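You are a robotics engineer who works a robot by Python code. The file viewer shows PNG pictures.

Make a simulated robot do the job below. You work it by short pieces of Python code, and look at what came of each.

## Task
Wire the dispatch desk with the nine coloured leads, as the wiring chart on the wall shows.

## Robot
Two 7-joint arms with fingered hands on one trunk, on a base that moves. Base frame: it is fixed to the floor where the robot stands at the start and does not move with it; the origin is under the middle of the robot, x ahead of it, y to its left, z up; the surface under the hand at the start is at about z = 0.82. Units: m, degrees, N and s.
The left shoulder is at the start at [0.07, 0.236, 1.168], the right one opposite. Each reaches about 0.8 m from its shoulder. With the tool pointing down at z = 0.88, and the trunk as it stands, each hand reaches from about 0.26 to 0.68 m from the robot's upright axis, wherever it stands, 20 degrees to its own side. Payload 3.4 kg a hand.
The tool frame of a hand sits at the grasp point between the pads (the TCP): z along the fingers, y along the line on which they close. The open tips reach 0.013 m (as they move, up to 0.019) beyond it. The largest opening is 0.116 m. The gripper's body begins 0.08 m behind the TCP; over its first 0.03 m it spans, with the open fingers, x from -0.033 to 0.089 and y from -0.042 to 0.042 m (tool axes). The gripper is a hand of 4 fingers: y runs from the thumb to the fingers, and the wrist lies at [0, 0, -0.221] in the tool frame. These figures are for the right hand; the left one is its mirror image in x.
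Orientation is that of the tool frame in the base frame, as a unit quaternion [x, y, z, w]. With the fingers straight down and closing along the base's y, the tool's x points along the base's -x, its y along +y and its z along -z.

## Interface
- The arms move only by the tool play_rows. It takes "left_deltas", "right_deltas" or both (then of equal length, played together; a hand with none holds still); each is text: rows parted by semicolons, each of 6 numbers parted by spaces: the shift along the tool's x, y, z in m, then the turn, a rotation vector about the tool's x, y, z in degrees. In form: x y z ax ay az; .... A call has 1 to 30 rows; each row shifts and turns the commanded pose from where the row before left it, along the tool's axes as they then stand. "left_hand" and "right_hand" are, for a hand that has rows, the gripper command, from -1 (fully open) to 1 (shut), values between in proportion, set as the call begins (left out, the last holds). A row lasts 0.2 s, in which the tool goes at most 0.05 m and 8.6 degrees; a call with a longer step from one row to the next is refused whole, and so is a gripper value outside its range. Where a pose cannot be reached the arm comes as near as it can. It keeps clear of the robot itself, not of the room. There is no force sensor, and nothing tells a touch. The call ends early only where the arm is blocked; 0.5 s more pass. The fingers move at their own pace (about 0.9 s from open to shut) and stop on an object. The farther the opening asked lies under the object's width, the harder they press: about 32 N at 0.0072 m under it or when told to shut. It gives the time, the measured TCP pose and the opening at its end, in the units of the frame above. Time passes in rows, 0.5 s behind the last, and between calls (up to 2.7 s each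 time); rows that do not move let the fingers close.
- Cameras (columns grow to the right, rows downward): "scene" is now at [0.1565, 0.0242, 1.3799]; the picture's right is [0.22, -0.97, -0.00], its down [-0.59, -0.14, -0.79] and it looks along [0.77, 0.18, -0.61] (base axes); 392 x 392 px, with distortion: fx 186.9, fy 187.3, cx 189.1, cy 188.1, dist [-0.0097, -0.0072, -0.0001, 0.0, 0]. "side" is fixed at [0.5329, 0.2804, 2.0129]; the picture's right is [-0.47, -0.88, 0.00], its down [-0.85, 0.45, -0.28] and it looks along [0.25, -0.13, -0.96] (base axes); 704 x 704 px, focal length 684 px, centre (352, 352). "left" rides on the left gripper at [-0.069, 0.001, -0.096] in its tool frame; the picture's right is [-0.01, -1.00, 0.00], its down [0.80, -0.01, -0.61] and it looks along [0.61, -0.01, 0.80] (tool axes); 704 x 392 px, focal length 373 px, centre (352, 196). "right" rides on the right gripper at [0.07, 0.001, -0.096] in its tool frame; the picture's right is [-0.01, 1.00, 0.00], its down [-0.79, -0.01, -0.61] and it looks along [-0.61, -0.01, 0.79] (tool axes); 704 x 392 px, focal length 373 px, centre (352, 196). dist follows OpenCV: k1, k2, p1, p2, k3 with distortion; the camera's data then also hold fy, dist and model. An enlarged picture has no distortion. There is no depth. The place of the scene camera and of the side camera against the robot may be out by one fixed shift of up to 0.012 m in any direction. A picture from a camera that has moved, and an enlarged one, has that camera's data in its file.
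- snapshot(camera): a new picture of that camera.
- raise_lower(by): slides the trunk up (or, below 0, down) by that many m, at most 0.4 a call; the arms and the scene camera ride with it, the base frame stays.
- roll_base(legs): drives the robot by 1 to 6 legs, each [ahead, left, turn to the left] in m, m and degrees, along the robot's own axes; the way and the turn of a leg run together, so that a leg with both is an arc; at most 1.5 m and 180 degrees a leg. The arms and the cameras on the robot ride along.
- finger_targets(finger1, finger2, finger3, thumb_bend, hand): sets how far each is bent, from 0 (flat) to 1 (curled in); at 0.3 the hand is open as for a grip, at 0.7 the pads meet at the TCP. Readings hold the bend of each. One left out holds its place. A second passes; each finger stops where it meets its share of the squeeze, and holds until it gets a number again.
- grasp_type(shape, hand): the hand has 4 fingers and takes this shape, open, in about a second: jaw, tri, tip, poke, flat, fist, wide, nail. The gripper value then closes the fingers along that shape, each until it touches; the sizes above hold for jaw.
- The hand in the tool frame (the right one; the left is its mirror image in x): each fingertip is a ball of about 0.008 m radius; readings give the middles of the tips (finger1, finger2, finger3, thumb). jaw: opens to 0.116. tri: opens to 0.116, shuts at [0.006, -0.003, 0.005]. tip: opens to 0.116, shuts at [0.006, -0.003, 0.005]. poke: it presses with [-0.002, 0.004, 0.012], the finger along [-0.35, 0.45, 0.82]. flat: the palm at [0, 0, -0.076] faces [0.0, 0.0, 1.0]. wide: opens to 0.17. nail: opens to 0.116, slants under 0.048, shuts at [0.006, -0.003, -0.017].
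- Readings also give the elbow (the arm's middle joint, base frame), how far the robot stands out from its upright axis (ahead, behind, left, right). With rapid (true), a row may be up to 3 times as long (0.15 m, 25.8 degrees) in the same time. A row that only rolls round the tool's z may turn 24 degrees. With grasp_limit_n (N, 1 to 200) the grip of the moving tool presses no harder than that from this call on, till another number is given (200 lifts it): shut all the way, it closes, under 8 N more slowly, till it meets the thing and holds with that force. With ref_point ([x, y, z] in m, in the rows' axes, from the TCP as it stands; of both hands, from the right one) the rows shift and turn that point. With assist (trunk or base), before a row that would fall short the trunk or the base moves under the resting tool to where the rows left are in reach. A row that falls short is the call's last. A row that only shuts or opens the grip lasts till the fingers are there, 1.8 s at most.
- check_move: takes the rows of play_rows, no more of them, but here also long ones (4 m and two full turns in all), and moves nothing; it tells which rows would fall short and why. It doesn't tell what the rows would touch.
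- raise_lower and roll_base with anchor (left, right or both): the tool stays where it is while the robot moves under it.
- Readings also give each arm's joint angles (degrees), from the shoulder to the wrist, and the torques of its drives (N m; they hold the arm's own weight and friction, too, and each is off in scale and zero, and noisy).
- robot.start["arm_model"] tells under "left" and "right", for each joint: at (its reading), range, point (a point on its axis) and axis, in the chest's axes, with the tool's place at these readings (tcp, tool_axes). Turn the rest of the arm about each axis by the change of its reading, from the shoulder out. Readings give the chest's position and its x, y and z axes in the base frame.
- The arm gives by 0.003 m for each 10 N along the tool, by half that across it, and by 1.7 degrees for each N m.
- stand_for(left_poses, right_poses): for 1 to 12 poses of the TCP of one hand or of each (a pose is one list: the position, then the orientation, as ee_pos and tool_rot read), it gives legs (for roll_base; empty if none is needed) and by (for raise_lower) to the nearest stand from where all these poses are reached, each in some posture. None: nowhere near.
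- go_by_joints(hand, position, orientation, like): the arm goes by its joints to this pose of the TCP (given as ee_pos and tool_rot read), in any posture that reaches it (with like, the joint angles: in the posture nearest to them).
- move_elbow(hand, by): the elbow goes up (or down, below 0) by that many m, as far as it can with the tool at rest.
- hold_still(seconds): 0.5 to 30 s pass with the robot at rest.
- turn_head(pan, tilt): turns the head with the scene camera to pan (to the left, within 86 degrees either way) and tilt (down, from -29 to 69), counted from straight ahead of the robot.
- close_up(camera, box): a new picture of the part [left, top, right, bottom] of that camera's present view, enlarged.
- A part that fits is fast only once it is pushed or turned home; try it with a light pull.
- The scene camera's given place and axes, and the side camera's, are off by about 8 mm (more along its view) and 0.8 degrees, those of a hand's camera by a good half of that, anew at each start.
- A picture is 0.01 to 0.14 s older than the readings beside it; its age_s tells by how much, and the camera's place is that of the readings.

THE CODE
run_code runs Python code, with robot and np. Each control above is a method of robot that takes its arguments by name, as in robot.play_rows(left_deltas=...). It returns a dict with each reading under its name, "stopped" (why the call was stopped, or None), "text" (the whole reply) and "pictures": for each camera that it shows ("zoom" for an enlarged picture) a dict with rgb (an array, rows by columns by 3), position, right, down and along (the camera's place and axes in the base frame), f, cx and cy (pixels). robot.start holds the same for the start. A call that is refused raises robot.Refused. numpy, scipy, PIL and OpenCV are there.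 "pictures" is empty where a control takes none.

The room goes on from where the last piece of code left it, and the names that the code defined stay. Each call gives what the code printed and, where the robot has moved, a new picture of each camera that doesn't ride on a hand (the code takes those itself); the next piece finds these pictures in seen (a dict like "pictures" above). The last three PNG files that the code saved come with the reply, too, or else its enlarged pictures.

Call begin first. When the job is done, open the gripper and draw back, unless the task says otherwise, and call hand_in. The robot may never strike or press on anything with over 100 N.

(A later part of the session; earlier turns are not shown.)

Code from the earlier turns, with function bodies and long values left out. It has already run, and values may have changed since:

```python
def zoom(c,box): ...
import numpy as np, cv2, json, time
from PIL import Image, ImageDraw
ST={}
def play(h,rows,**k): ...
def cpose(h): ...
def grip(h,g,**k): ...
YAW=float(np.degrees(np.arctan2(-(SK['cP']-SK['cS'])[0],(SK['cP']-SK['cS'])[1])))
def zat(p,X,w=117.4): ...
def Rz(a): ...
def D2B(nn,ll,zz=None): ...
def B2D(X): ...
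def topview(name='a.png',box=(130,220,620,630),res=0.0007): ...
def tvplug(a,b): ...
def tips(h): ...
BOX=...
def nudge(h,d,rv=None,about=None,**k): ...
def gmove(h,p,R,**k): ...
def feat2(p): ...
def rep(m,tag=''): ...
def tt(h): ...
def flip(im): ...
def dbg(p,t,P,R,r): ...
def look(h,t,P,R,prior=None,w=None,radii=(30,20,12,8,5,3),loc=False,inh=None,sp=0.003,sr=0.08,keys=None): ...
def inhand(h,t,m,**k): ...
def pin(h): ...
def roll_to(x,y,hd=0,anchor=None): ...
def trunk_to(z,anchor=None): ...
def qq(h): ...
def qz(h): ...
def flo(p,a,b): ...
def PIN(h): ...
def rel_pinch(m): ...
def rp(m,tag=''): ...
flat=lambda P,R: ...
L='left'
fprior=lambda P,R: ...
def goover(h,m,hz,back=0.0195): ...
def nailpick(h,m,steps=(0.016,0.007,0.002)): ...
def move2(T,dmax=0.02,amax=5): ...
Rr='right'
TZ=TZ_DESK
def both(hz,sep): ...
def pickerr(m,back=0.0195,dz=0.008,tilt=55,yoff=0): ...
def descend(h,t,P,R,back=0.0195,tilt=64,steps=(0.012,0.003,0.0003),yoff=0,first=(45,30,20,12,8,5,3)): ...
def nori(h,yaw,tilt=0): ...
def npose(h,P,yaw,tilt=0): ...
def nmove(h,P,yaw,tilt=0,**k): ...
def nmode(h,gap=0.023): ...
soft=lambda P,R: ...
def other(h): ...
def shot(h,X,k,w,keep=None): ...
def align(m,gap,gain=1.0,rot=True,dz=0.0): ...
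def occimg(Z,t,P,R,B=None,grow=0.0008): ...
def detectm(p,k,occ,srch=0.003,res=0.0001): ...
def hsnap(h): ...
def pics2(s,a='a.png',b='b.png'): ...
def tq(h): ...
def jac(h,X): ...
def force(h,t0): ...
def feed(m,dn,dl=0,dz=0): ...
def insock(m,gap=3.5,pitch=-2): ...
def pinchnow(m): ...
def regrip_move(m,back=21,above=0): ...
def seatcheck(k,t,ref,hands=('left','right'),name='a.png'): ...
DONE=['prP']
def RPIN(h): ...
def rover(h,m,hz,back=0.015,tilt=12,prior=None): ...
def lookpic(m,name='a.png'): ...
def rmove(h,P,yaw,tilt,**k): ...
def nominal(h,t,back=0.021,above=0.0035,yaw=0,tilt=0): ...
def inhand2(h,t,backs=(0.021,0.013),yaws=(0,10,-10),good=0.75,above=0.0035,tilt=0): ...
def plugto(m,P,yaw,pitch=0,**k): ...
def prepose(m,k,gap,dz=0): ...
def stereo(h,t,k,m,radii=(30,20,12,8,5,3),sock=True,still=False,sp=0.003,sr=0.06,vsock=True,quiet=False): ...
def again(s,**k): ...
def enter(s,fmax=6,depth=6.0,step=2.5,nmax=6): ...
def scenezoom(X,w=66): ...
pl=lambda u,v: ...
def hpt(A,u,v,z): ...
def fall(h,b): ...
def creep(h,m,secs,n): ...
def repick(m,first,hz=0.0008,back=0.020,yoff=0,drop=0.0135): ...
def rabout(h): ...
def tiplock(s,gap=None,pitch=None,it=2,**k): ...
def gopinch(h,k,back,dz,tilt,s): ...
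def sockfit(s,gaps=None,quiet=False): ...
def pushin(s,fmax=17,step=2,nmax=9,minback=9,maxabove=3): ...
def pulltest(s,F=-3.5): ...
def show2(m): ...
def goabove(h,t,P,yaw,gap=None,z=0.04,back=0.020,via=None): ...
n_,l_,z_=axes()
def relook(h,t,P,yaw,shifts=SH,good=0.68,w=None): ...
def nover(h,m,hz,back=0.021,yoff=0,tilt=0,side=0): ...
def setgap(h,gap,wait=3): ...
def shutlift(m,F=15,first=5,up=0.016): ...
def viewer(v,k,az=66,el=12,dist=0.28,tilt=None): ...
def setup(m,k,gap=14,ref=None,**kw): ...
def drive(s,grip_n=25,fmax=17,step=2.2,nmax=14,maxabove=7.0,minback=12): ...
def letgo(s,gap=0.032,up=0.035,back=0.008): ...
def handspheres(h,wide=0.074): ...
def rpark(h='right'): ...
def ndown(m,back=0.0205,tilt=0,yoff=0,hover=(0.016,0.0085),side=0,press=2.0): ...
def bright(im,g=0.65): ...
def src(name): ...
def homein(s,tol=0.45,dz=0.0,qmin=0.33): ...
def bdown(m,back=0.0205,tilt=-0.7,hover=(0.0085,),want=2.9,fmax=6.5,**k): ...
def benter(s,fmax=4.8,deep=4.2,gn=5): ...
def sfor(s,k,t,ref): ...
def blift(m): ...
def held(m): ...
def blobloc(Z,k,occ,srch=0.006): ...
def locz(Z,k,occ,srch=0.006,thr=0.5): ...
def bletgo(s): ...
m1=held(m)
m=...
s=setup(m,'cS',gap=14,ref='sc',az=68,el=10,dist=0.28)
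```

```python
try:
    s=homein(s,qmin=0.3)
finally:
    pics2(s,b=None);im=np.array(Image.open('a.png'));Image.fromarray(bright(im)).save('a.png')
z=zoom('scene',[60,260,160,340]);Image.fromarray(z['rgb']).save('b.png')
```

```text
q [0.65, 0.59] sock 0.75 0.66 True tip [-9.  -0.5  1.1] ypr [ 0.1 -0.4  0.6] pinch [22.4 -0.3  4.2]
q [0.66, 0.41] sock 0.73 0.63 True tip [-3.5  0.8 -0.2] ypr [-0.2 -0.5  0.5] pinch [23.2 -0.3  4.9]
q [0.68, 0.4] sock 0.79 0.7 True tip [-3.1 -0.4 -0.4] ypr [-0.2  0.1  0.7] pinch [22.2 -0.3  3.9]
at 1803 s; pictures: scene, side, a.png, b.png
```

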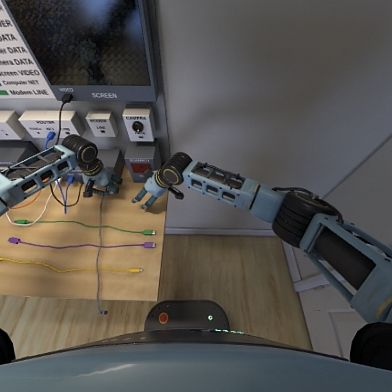

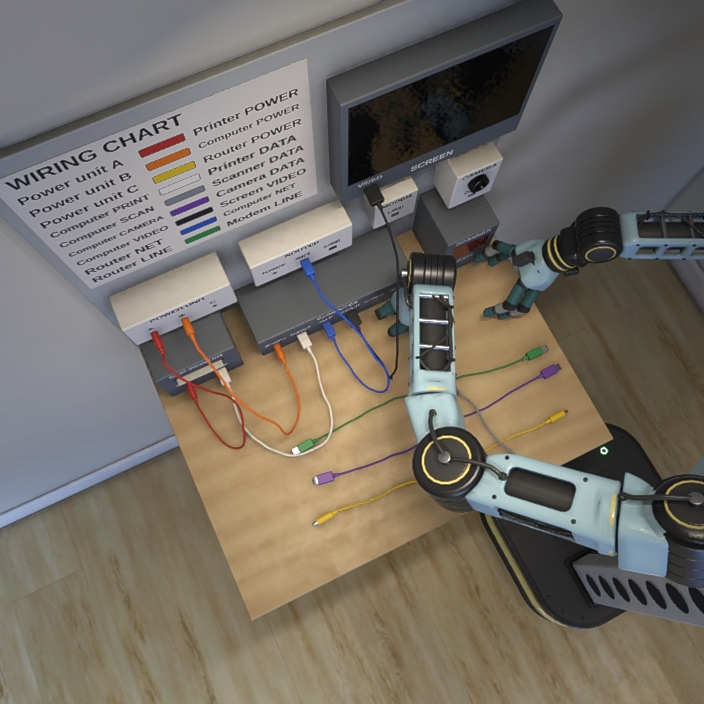

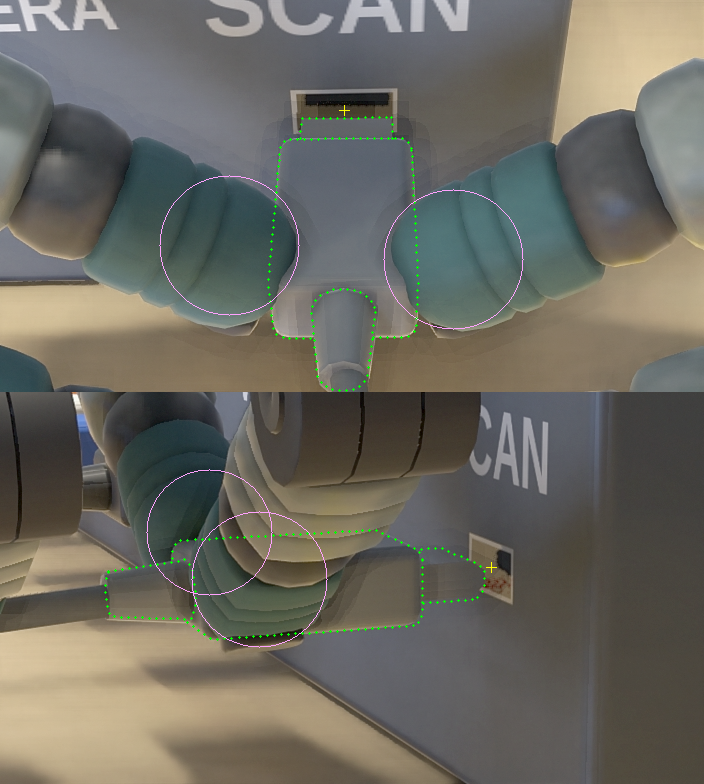

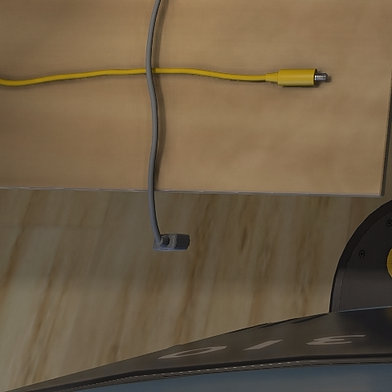

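```python
def bpics(s):
    pics2(s,b=None);im=np.array(Image.open('a.png'));Image.fromarray(bright(im)).save('a.png')
try: s=drive(s,grip_n=None,fmax=14)
finally: bpics(s)
```

```text
fed 2.2 moved [3.  0.5 1.6] F [ 0.1 -0.3 -0.1]
q [0.65, 0.45] sock False False True tip [-0.8 -1.1  0.8] ypr [-0.1  0.1  0.5] pinch [22.2 -0.3  4. ]
  fed 2.2 moved [ 2.   0.6 -1.2] F [ 2.1 -0.4  0.1]
q [0.76, 0.46] depth 0.5 ypr [0.9 0.8 1.2] pinch [22.  -0.3  4. ] adc [-2.6  0.8 -1. ]
  fed 2.2 moved [ 0.8 -0.6  0.4] F [ 3.1 -0.7  1. ]
q [0.76, 0.49] depth 2.3 ypr [0.3 0.6 1. ] pinch [22.4 -0.3  4.4] adc [-1.2  0.4 -0.4]
  fed 2.2 moved [ 1.9 -0.3 -0.4] F [ 7.6 -0.6 -0.7]
q [0.82, 0.58] depth 3.7 ypr [0.5 0.5 1.1] pinch [21.8 -0.3  4. ] adc [-0.6  1.2 -0.7]
  fed 2.2 moved [0.8 0.2 0.2] F [ 9.9 -0.6  0.1]
q [0.79, 0.59] depth 4.6 ypr [0.4 0.7 1. ] pinch [21.4 -0.3  3.7] adc [-0.3 -0.2 -0.6]
  fed 2.2 moved [ 2.8 -1.   0.5] F [ 8.4 -0.5 -0.1]
q [0.79, 0.67] depth 8.3 ypr [0.2 1.2 1.2] pinch [21.8 -0.3  4.1] adc [ 0.2  1.1 -0.6]
  fed 2.2 moved [ 2.  -0.3 -0.9] F [10.4 -1.4  0.7]
q [0.72, 0.65] depth 8.1 ypr [0.6 1.4 1.2] pinch [21.4 -0.3  3.8] adc [ 0.3  2.2 -0.3]
  fed 2.2 moved [1.  1.1 1.4] F [15.1 -1.2  0.2]
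q [0.74, 0.63] depth 8.5 ypr [-0.1  0.7  1.1] pinch [20.9 -0.3  3.6] adc [-0.6  1.1 -1. ]
at 1817 s; pictures: scene, side, a.png
```

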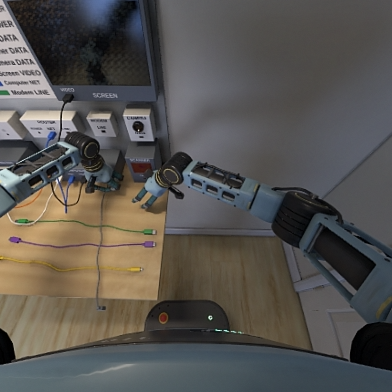

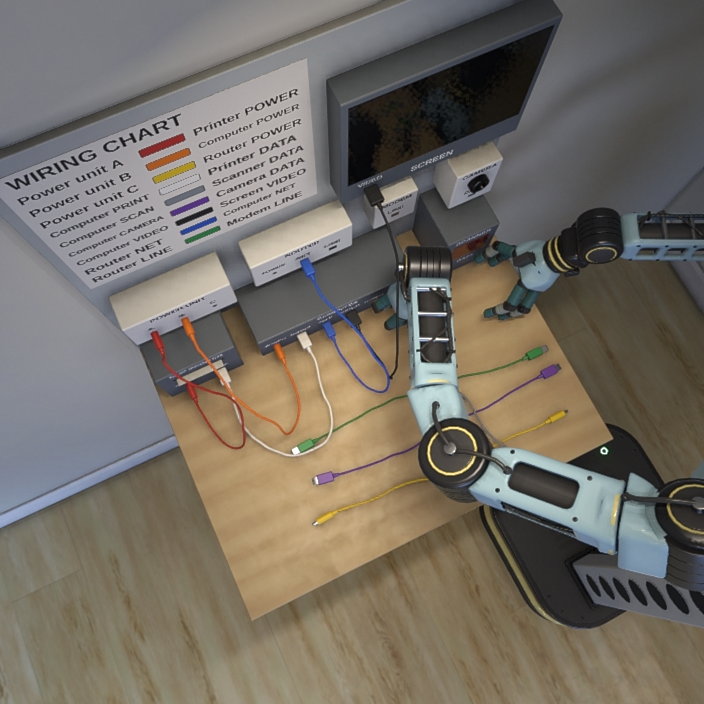

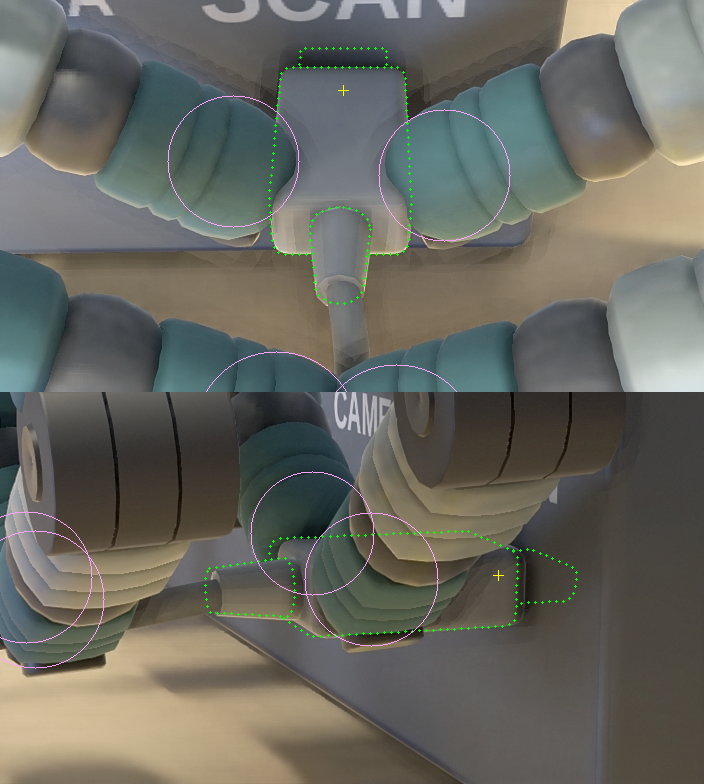

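```python
s=pulltest(s,F=-3)
if s['tip'][0]>7.6:
    s=letgo(s,gap=0.026,up=0.03,back=0.010)
bpics(s)
r=seatcheck('cS','usb','sc',hands=('right',),name='b.png')
```

```text
fed -3.5 moved [-0.5 -0.1  0.1] F [ 7.  -2.3  0.2]
  fed -2 moved [-1.2  0.2 -1.8] F [ 2.3 -1.5  0.5]
  fed -2 moved [-0.3  0.1 -0. ] F [-1.9 -1.3  0.1]
  fed -2 moved [-0.4 -0.5  0.7] F [-7.1 -1.1  0.9]
q [0.77, 0.67] depth 9.2 ypr [-0.2  0.7  1.3] pinch [22.6 -0.3  4.1] adc [-0.1  1.7 -0.5]
  fed 1.5 moved [-0.  -0.1 -0. ] F [-5.1 -0.6  0.1]
q [0.71, 0.46] depth 8.1 ypr [-0.1  0.8  0.9] pinch [34.  -1.8 32.7] adc [ 0.1  2.7 -0.7]
right ref 0.67 q [0.46] shoulder n/l/z [-0.65 -0.04 -0.3 ] [ 0.4 -0.3  1.6]
at 1823 s; pictures: scene, side, a.png, b.png
```

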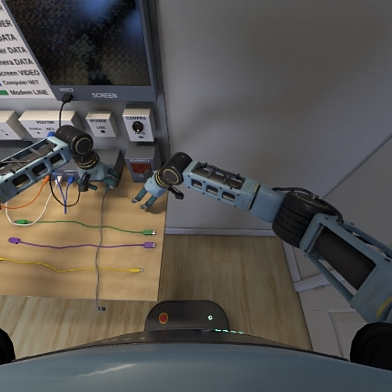

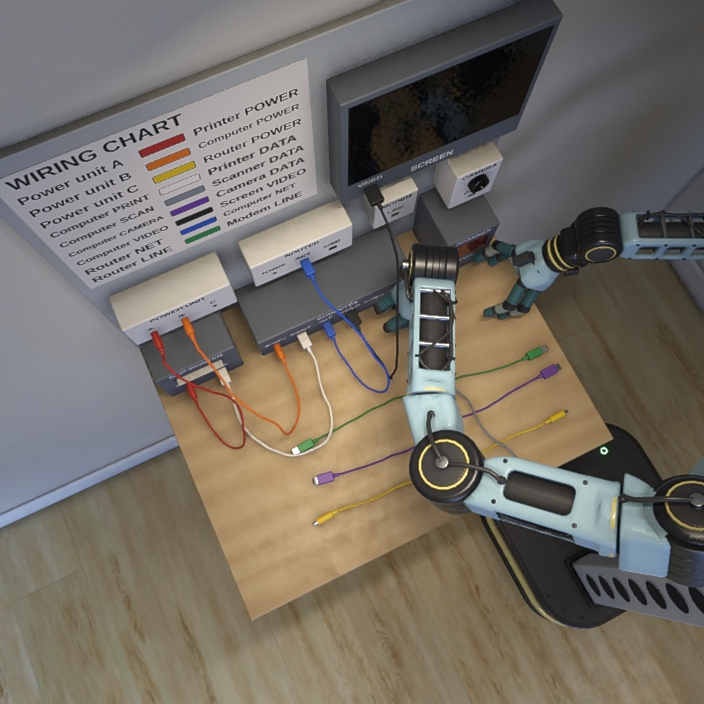

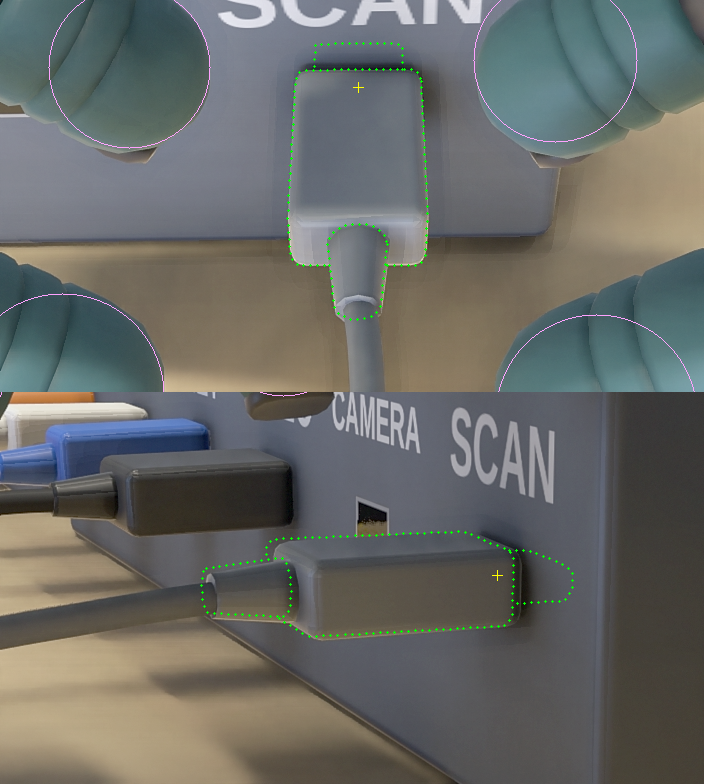

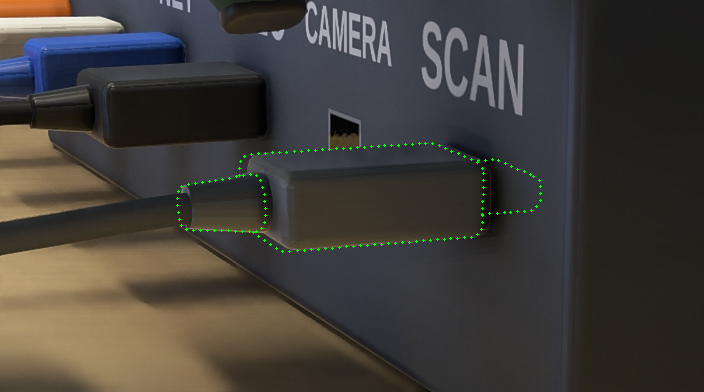

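```python
DONE.append('cS')
p,R=cpose(Rr);gmove(Rr,p-0.10*l_-0.03*n_+[0,0,0.06],R,quiet=True);gmove(Rr,*rpark(),quiet=True)
nmove(L,D2B(0.81,-0.04,0.91),YAW,quiet=True,dmax=0.02)
nmove(L,D2B(0.72,-0.05,1.0),YAW,quiet=True)
roll_to(0.12,-0.22)
print(B2D(pin(L)))
nmove(L,D2B(0.56,0.03,0.93),YAW,quiet=True)
A=hsnap(L);Image.fromarray(cv2.resize(flip(A['rgb']) if A['down'][2]>0 else A['rgb'],(1056,588))).save('b.png')
topview('a.png')
print(robot.start['arm_model']['left'])
```

```text
base (0.1219, -0.217, -0.9) None
[0.5472 0.0229 1.001 ]
{'at': [101.91, 50.85, -73.87, 88.81, -82.36, 115.26, -49.23], 'range': [[-66.0, 170.0], [-23.0, 147.0], [-147.0, 147.0], [2.0, 144.0], [-164.0, 164.0], [-115.0, 115.0], [-172.0, 172.0]], 'point': [[0.0662, 0.1685, 0.0004], [0.0662, 0.2354, 0.0005], [0.1168, 0.299, 0.0114], [0.2542, 0.43, 0.049], [0.3378, 0.3953, 0.0944], [0.4788, 0.2734, 0.1831], [0.4791, 0.2734, 0.1281]], 'axis': [[0.0, -1.0, -0.0006], [-0.2096, -0.0006, 0.9778], [-0.6174, -0.7754, -0.1328], [0.412, -0.1749, -0.8942], [-0.6828, 0.5906, -0.4301], [0.6527, 0.7576, 0.004], [-0.0055, -0.0005, 1.0]], 'slides': [False, False, False, False, False, False, False], 'tcp': [0.48, 0.2735, -0.0383], 'tool_axes': [[-1.0, -0.0003, -0.0055], [-0.0003, 1.0, 0.0005], [0.0055, 0.0005, -1.0]]}
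at 1834 s; pictures: scene, side, b.png, a.png
```

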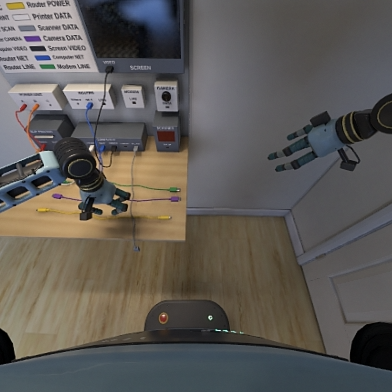

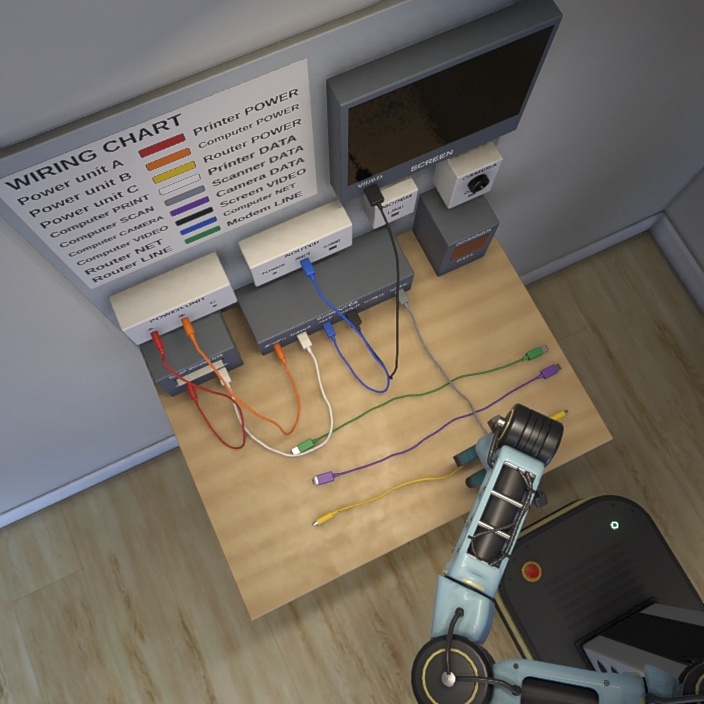

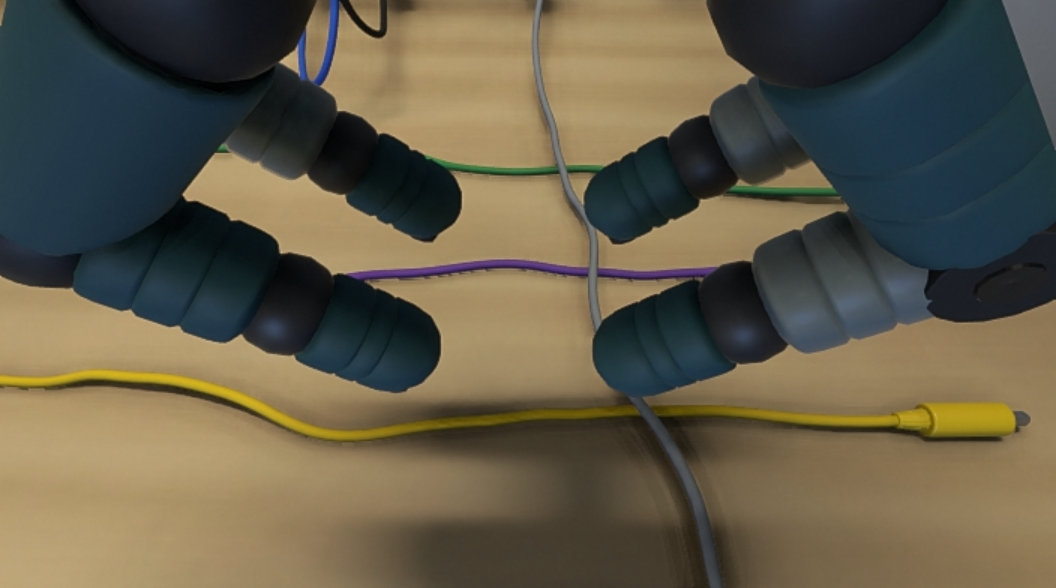

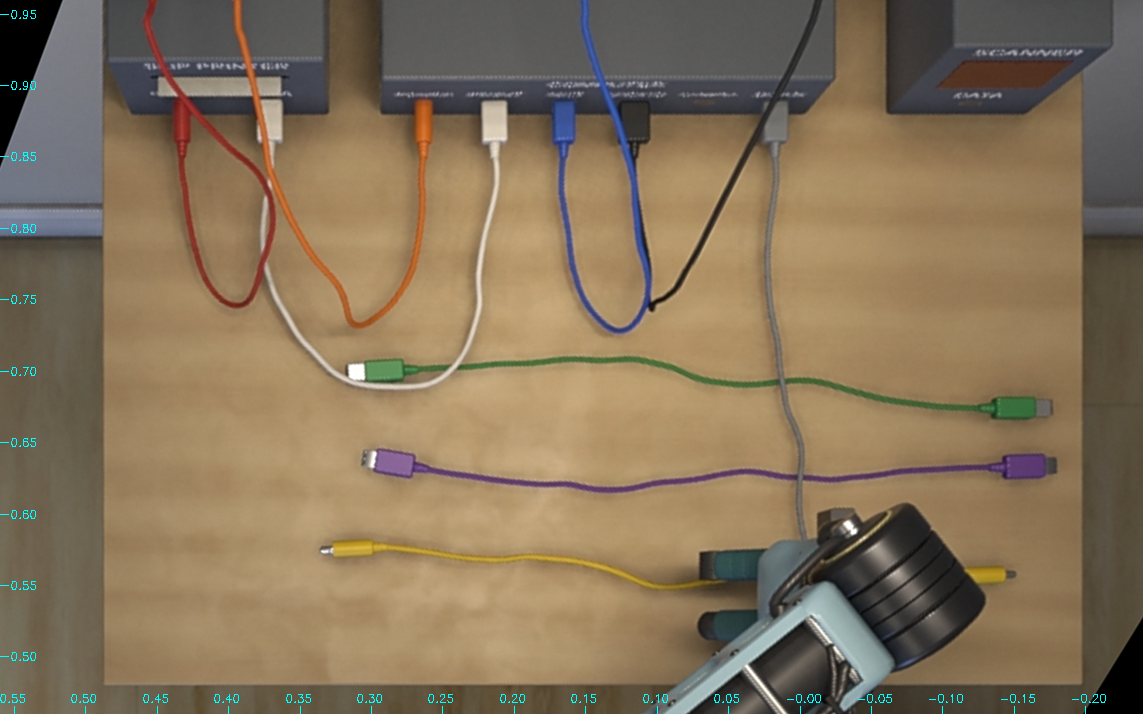

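```python
nmove(L,D2B(0.475,-0.025,0.885),YAW,quiet=True)
A=hsnap(L);Image.fromarray(flip(A['rgb']) if A['down'][2]>0 else A['rgb']).save('a.png')
z=zoom('scene',[100,215,175,275]);Image.fromarray(cv2.resize(z['rgb'],None,fx=2,fy=2)).save('b.png')
```

```text
at 1835 s; pictures: scene, side, a.png, b.png
```

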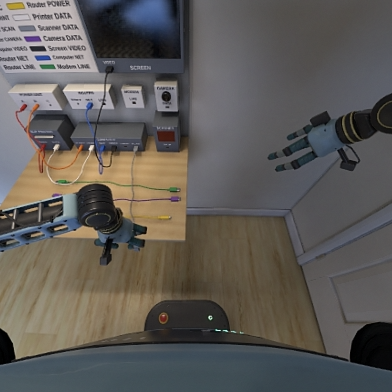

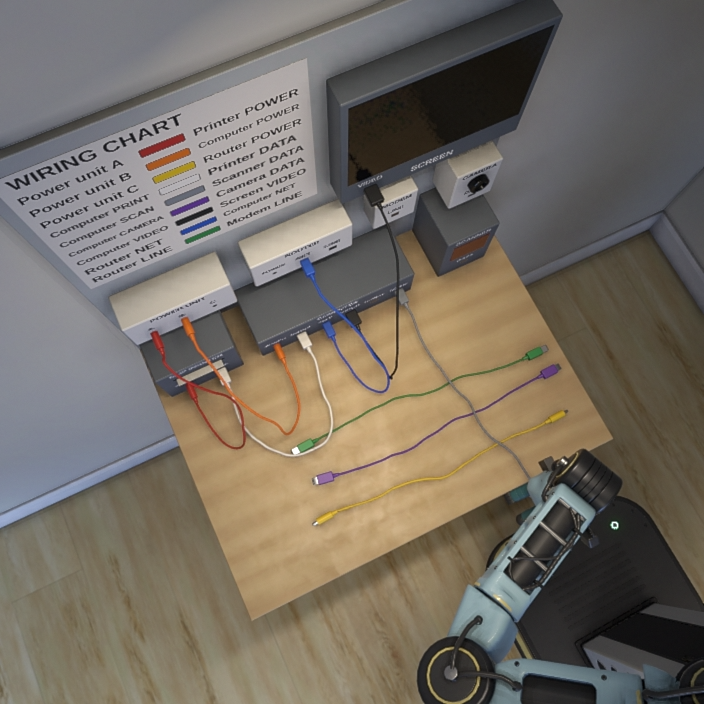

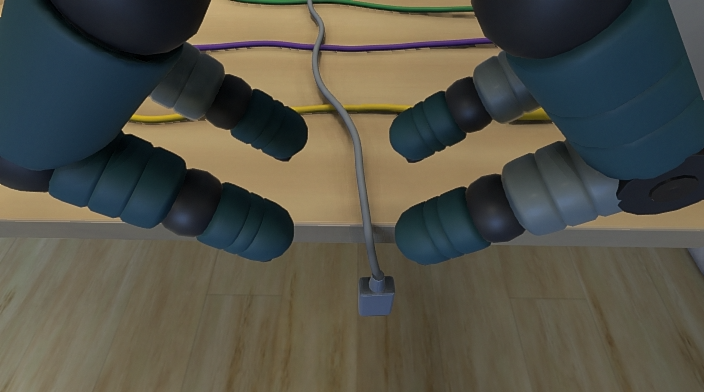

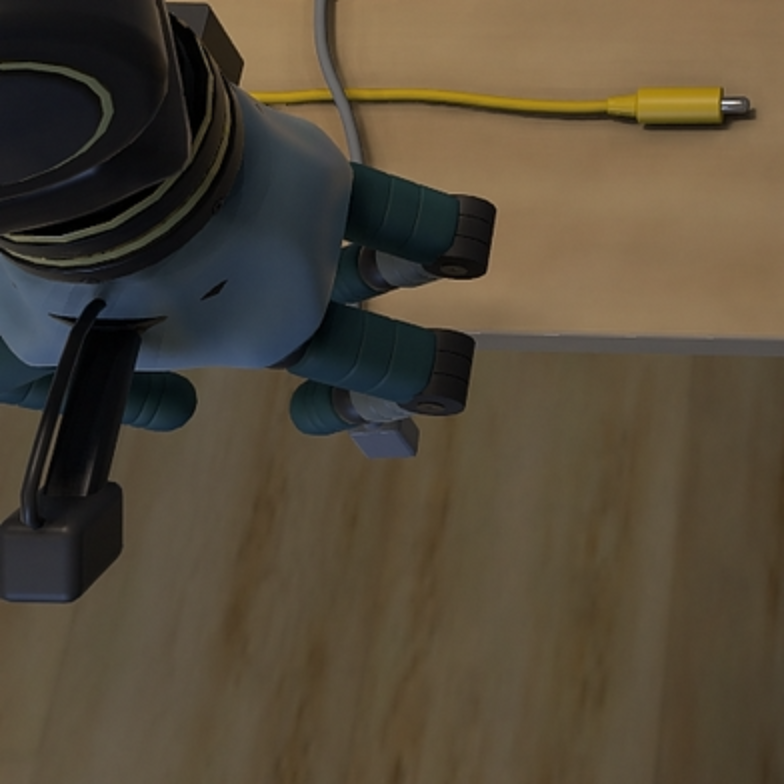

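```python
c1=hpt(A,357,142,TZ+0.005);c2=hpt(A,365,205,TZ+0.004);print(B2D(c1),B2D(c2))
d=c1-c2;yw=float(np.degrees(np.arctan2(d[1],d[0])));print(yw)
f=(0.529-B2D(c2)[0])/(B2D(c1)[0]-B2D(c2)[0]);G=c2+f*d
setgap(L,0.018)
nmove(L,[G[0],G[1],TZ+0.03],yw,quiet=True,dmax=0.02)
t0=tq(L)
nmove(L,[G[0],G[1],TZ+0.014],yw,quiet=True,dmax=0.006);print(force(L,t0),B2D(pin(L)))
A=hsnap(L);Image.fromarray(flip(A['rgb']) if A['down'][2]>0 else A['rgb']).save('a.png')
```

```text
[ 0.5304 -0.0284  0.8239] [ 0.4894 -0.0325  0.8229]
3.068702960679337
[ 0.9 -0.3 -1.4] [ 0.5295 -0.0281  0.832 ]
at 1839 s; pictures: scene, side, a.png
```

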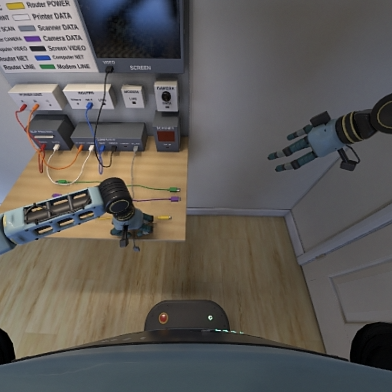

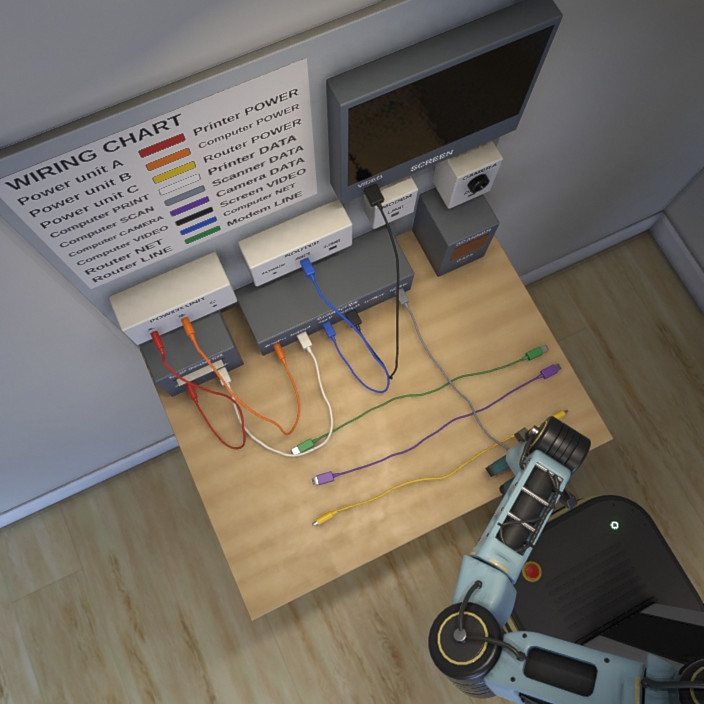

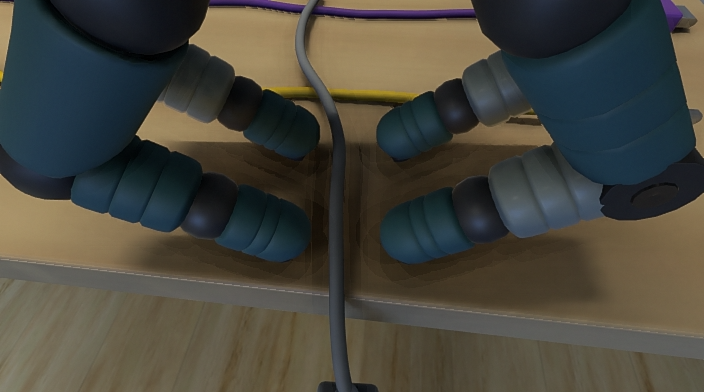

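```python
nudge(L,0.003*l_,dmax=0.003)
t0=tq(L)
for i in range(6):
    nudge(L,[0,0,-0.0012],dmax=0.003);F=force(L,t0)[2];print(F,B2D(pin(L)))
    if F<-2.2: break
grip(L,1,grasp_limit_n=6);play(L,[[0]*6]*2);print((tips(L)*1000).round(1).tolist())
nudge(L,[0,0,0.016],dmax=0.006)
nudge(L,0.005*n_+[0,0,0.055],dmax=0.01)
A=hsnap(L);Image.fromarray(flip(A['rgb']) if A['down'][2]>0 else A['rgb']).save('a.png')
V=hsnap(Rr);Image.fromarray(flip(V['rgb']) if V['down'][2]>0 else V['rgb']).save('b.png')
```

```text
-2.4 [ 0.5288 -0.0267  0.8308]
[[-19.2, 7.7, -15.7], [19.0, 8.5, -16.3], [19.0, -8.0, -16.3], [-19.1, -6.0, -16.3]]
at 1847 s; pictures: scene, side, a.png, b.png
```

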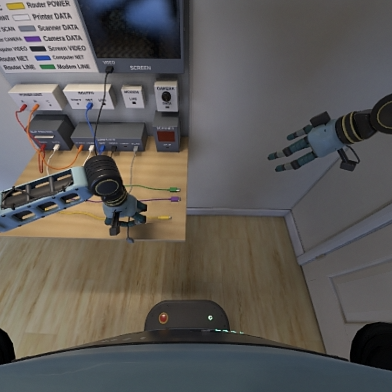

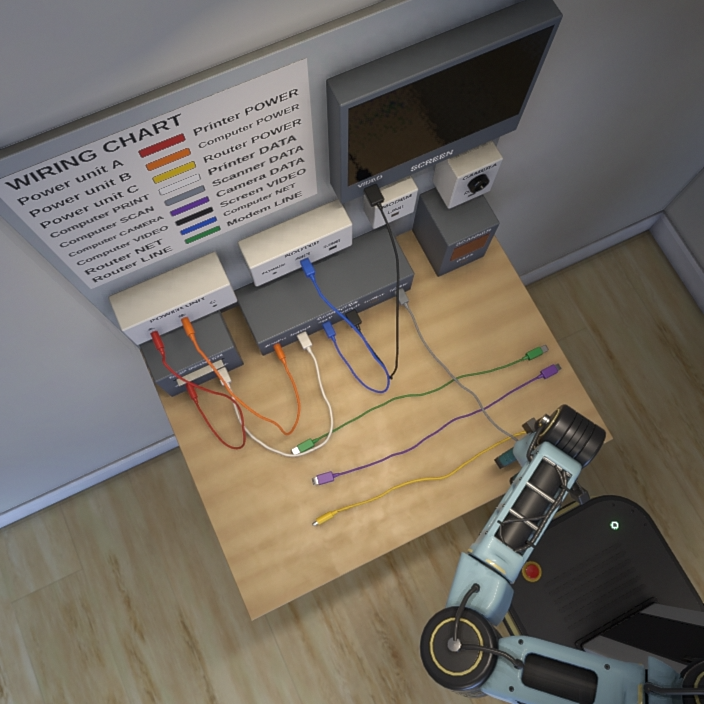

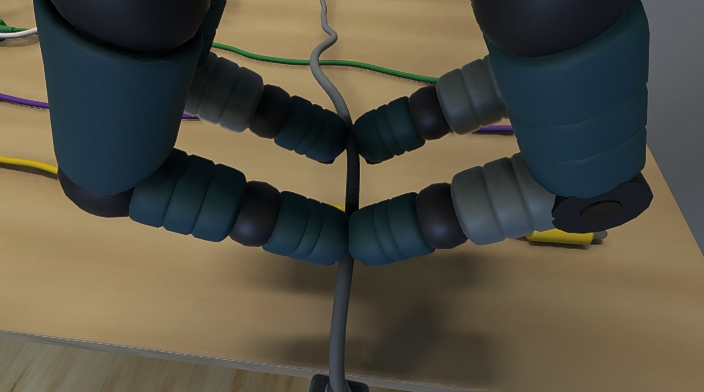

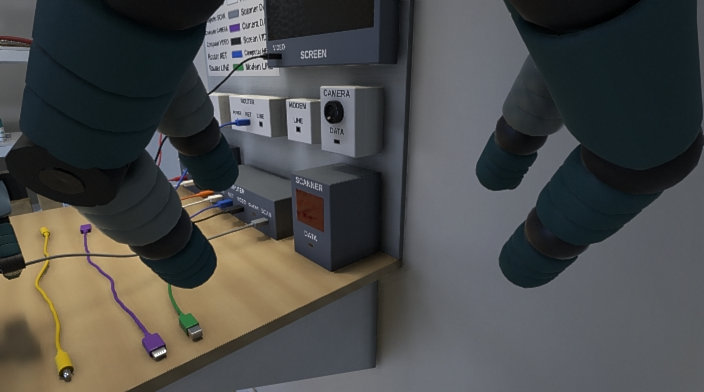

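```python
nmove(L,D2B(0.60,-0.025,0.91),55,quiet=True,dmax=0.02,amax=6)
nmove(L,D2B(0.67,-0.045,0.91),110,quiet=True,dmax=0.02,amax=6)
nmove(L,D2B(0.705,-0.06,0.90),140,dmax=0.02,amax=6)
play(L,[[0]*6]*3)
A=hsnap(L);Image.fromarray(flip(A['rgb']) if A['down'][2]>0 else A['rgb']).save('a.png')
V=hsnap(Rr);Z=zat(V,D2B(0.74,-0.08,0.86),w=260);Image.fromarray(flip(Z['rgb']) if V['down'][2]>0 else Z['rgb']).save('b.png')
```

```text
left err mm [-2.3  1.8  1.2] deg [ 0.   0.  -0.1] q [60, 9, -54, 49, 49, -91, 81] elbow [0.44 0.03 1.12]
at 1855 s; pictures: scene, side, a.png, b.png
```

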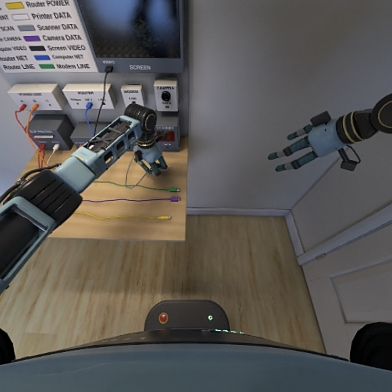

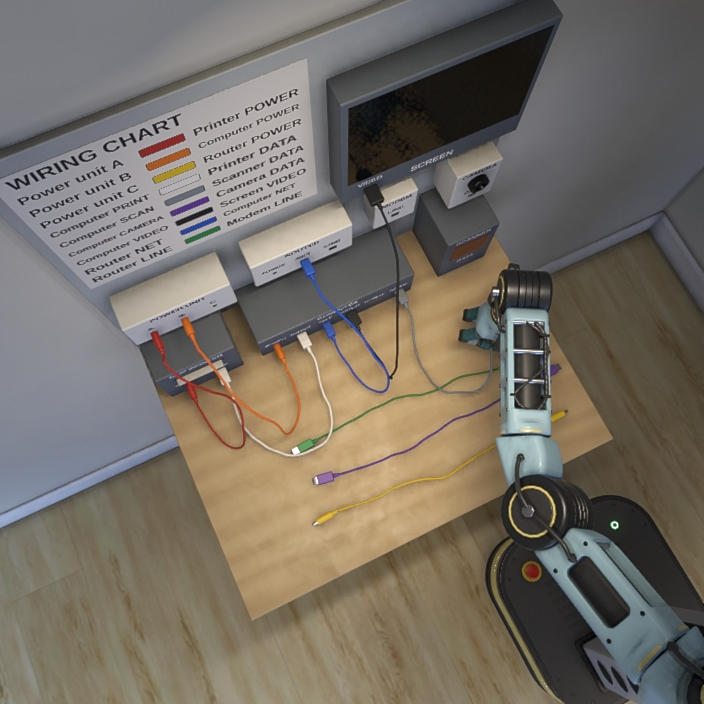

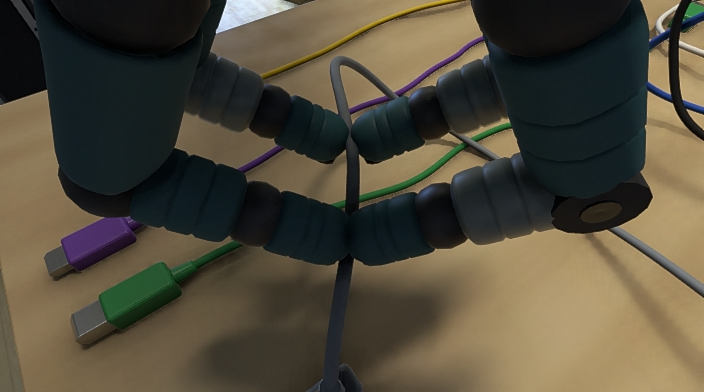

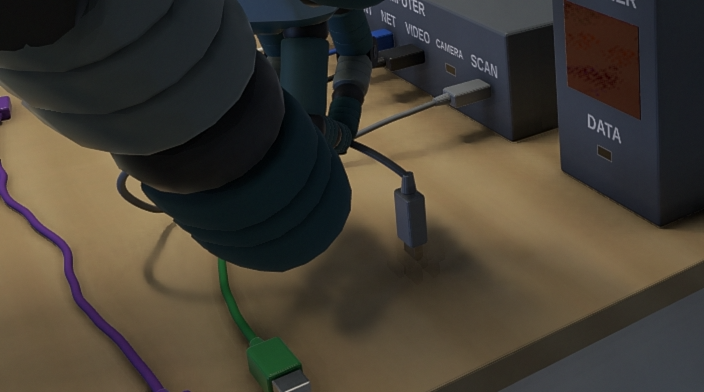

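```python
u=Rz(140)[:,0];P0=pin(L).copy();P0=D2B(0.705,-0.06,0.90)
for a in (0,20,40,55,70,85):
    ar=np.radians(a)
    Pq=P0+u*(0.045*np.sin(ar))+np.array([0,0,-0.007-0.045*(1-np.cos(ar))-0.014*(a/85)])
    nmove(L,Pq,140,quiet=True,dmax=0.008)
print(B2D(pin(L)))
A=hsnap(L);Image.fromarray(flip(A['rgb']) if A['down'][2]>0 else A['rgb']).save('a.png')
V=hsnap(Rr);Z=zat(V,D2B(0.74,-0.08,0.84),w=260);Image.fromarray(flip(Z['rgb']) if V['down'][2]>0 else Z['rgb']).save('b.png')
```

```text
[ 0.6708 -0.0336  0.8369]
at 1861 s; pictures: scene, side, a.png, b.png
```

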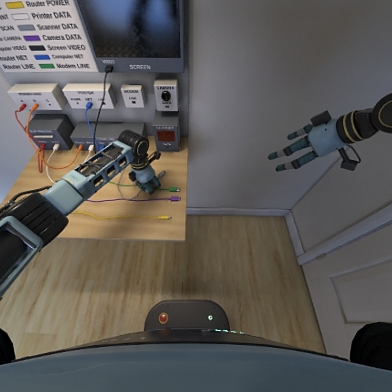

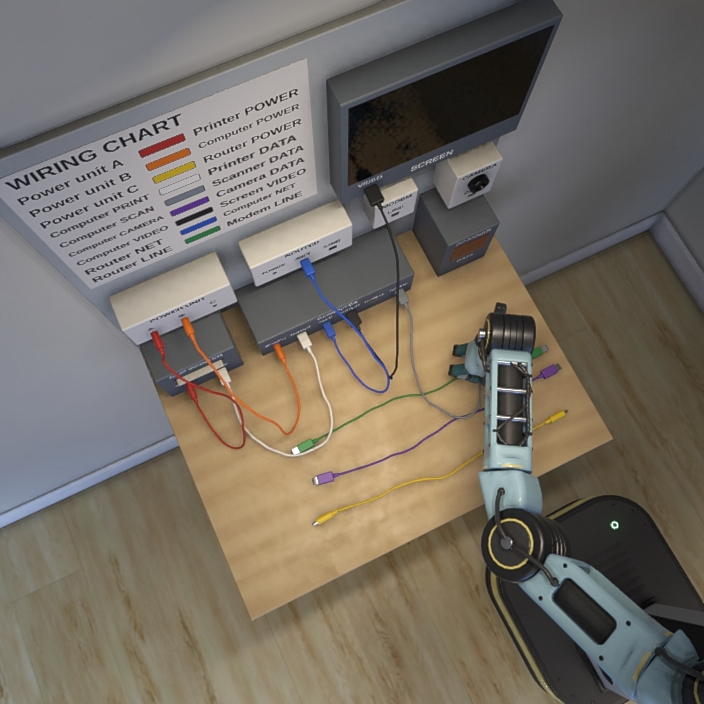

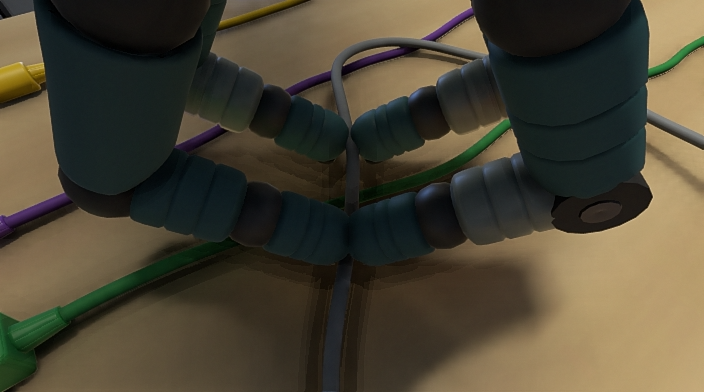

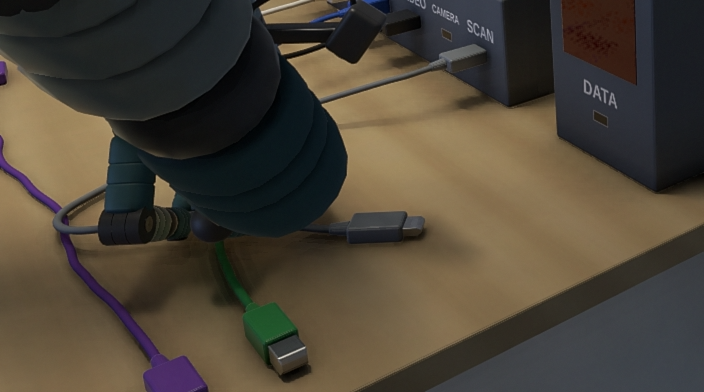

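```python
setgap(L,0.02)
nudge(L,[0,0,0.03],dmax=0.008)
nmove(L,D2B(0.64,-0.03,0.95),100,quiet=True)
nmove(L,D2B(0.56,0.15,1.0),20,quiet=True)
topview('a.png')
```

```text
at 1869 s; pictures: scene, side, a.png
```

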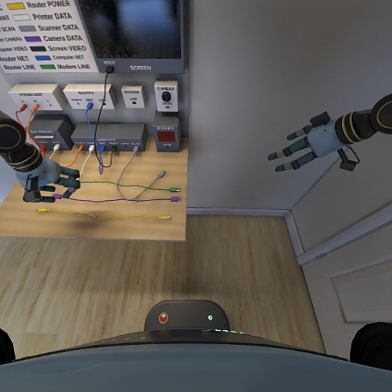

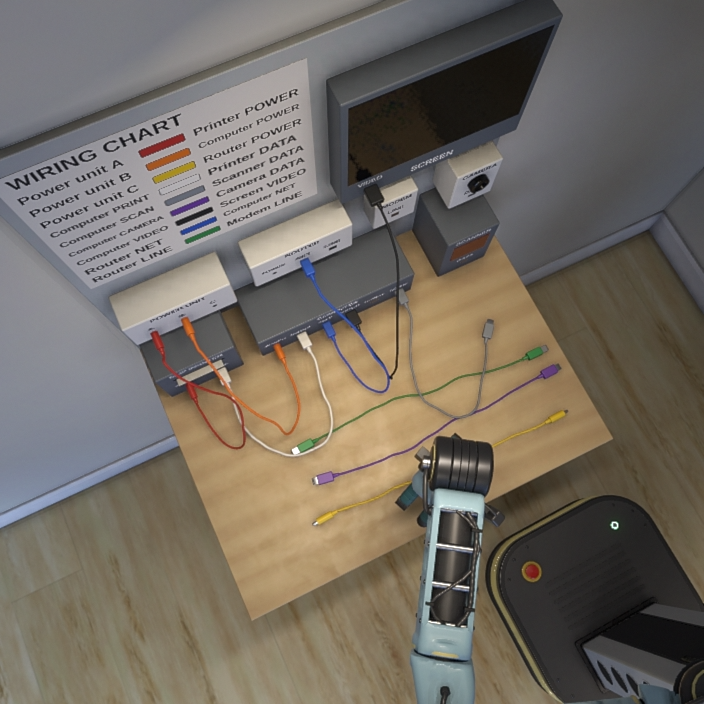

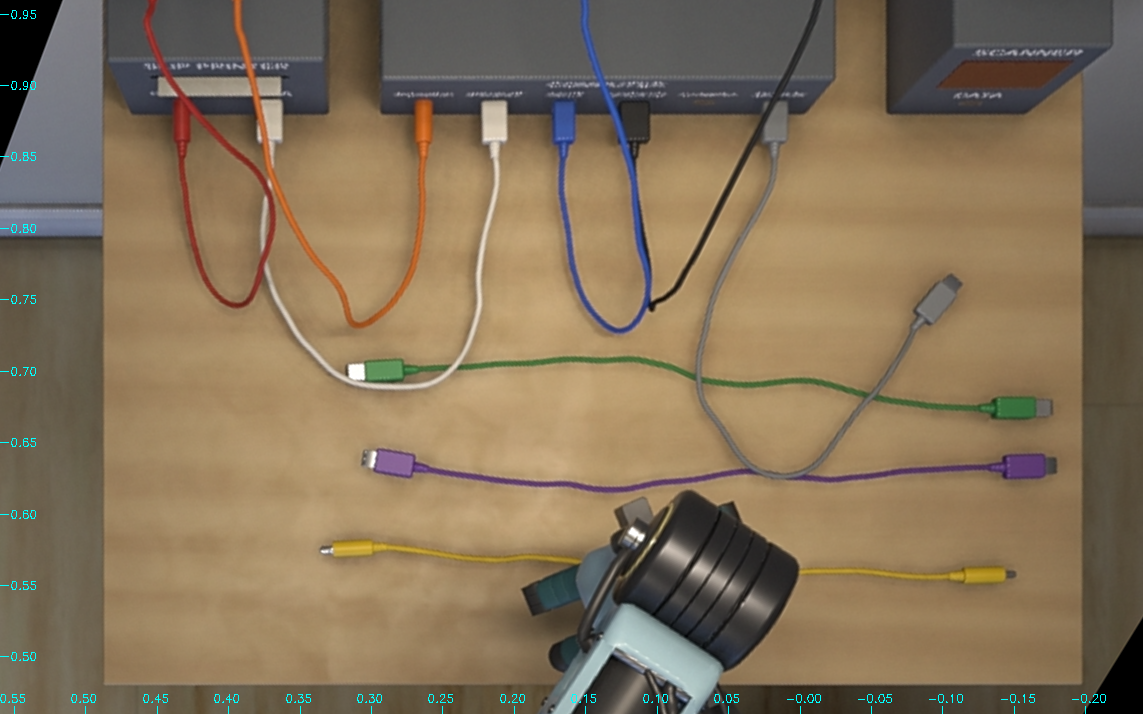

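```python
print(BOX['scanner'],BOX['printer'],BOX['camera'],BOX['lens'],BOX['modem'],BOX['router'],BOX['screen'])
P,yw=tvplug((948,287),(923,317));print(B2D(P),yw)
nmove(L,D2B(0.52,0.10,1.0),0,quiet=True)
roll_to(0.29,-0.33)
m=goabove(L,'usb',P,yw,0.025,via=0.96)
m=ndown(m,back=0.0218,tilt=1.0,press=2.5)
lookpic(m)
```

```text
(0.8796, 1.0, -0.162, -0.06, 0.8, 0.95) (0.8796, 1.0, 0.329, 0.469, 0.8, 0.916) (0.9275, 1.0, -0.162, -0.08, 0.988, 1.092) (0.912, 0.93, -0.139, -0.102, 1.03, 1.066) (0.9475, 1.0, -0.027, 0.046, 0.988, 1.062) (0.9375, 1.0, 0.088, 0.261, 0.988, 1.062) (0.9474, 1.0, -0.2, 0.11, 1.12, 1.36)
[ 0.7586 -0.1039  0.8239] -42.36294560275143
base (0.2848, -0.3328, -1.2) None
tips [[-19.1, 15.8, -20.3], [19.9, 16.2, -19.8], [18.6, -16.1, -19.6], [-19.3, -17.4, -19.6]]
left err mm [ 2.  -1.3 -1.2] deg [ 0.  0. -0.] q [43, 52, -64, 104, 60, -85, -84] elbow [0.5  0.1  1.11]
q [0.88] nl [ 0.7574 -0.1049] yaw -43.2 pinch [20.5  1.  39.6]
q [0.9] nl [ 0.7566 -0.1032] yaw -43.3 pinch [20.7 -0.8 14.8]
q [0.93] nl [ 0.757 -0.105] yaw -43.2 pinch [22.7 -0.   8.7]
q [0.92] nl [ 0.7567 -0.1039] yaw -43.2 pinch [22.3  0.5  5.2]
   Fz -2.8
q [0.89] nl [ 0.7569 -0.1041] yaw -43.3 pinch [22.6  0.5  5.4]
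at 1881 s; pictures: scene, side, a.png
```

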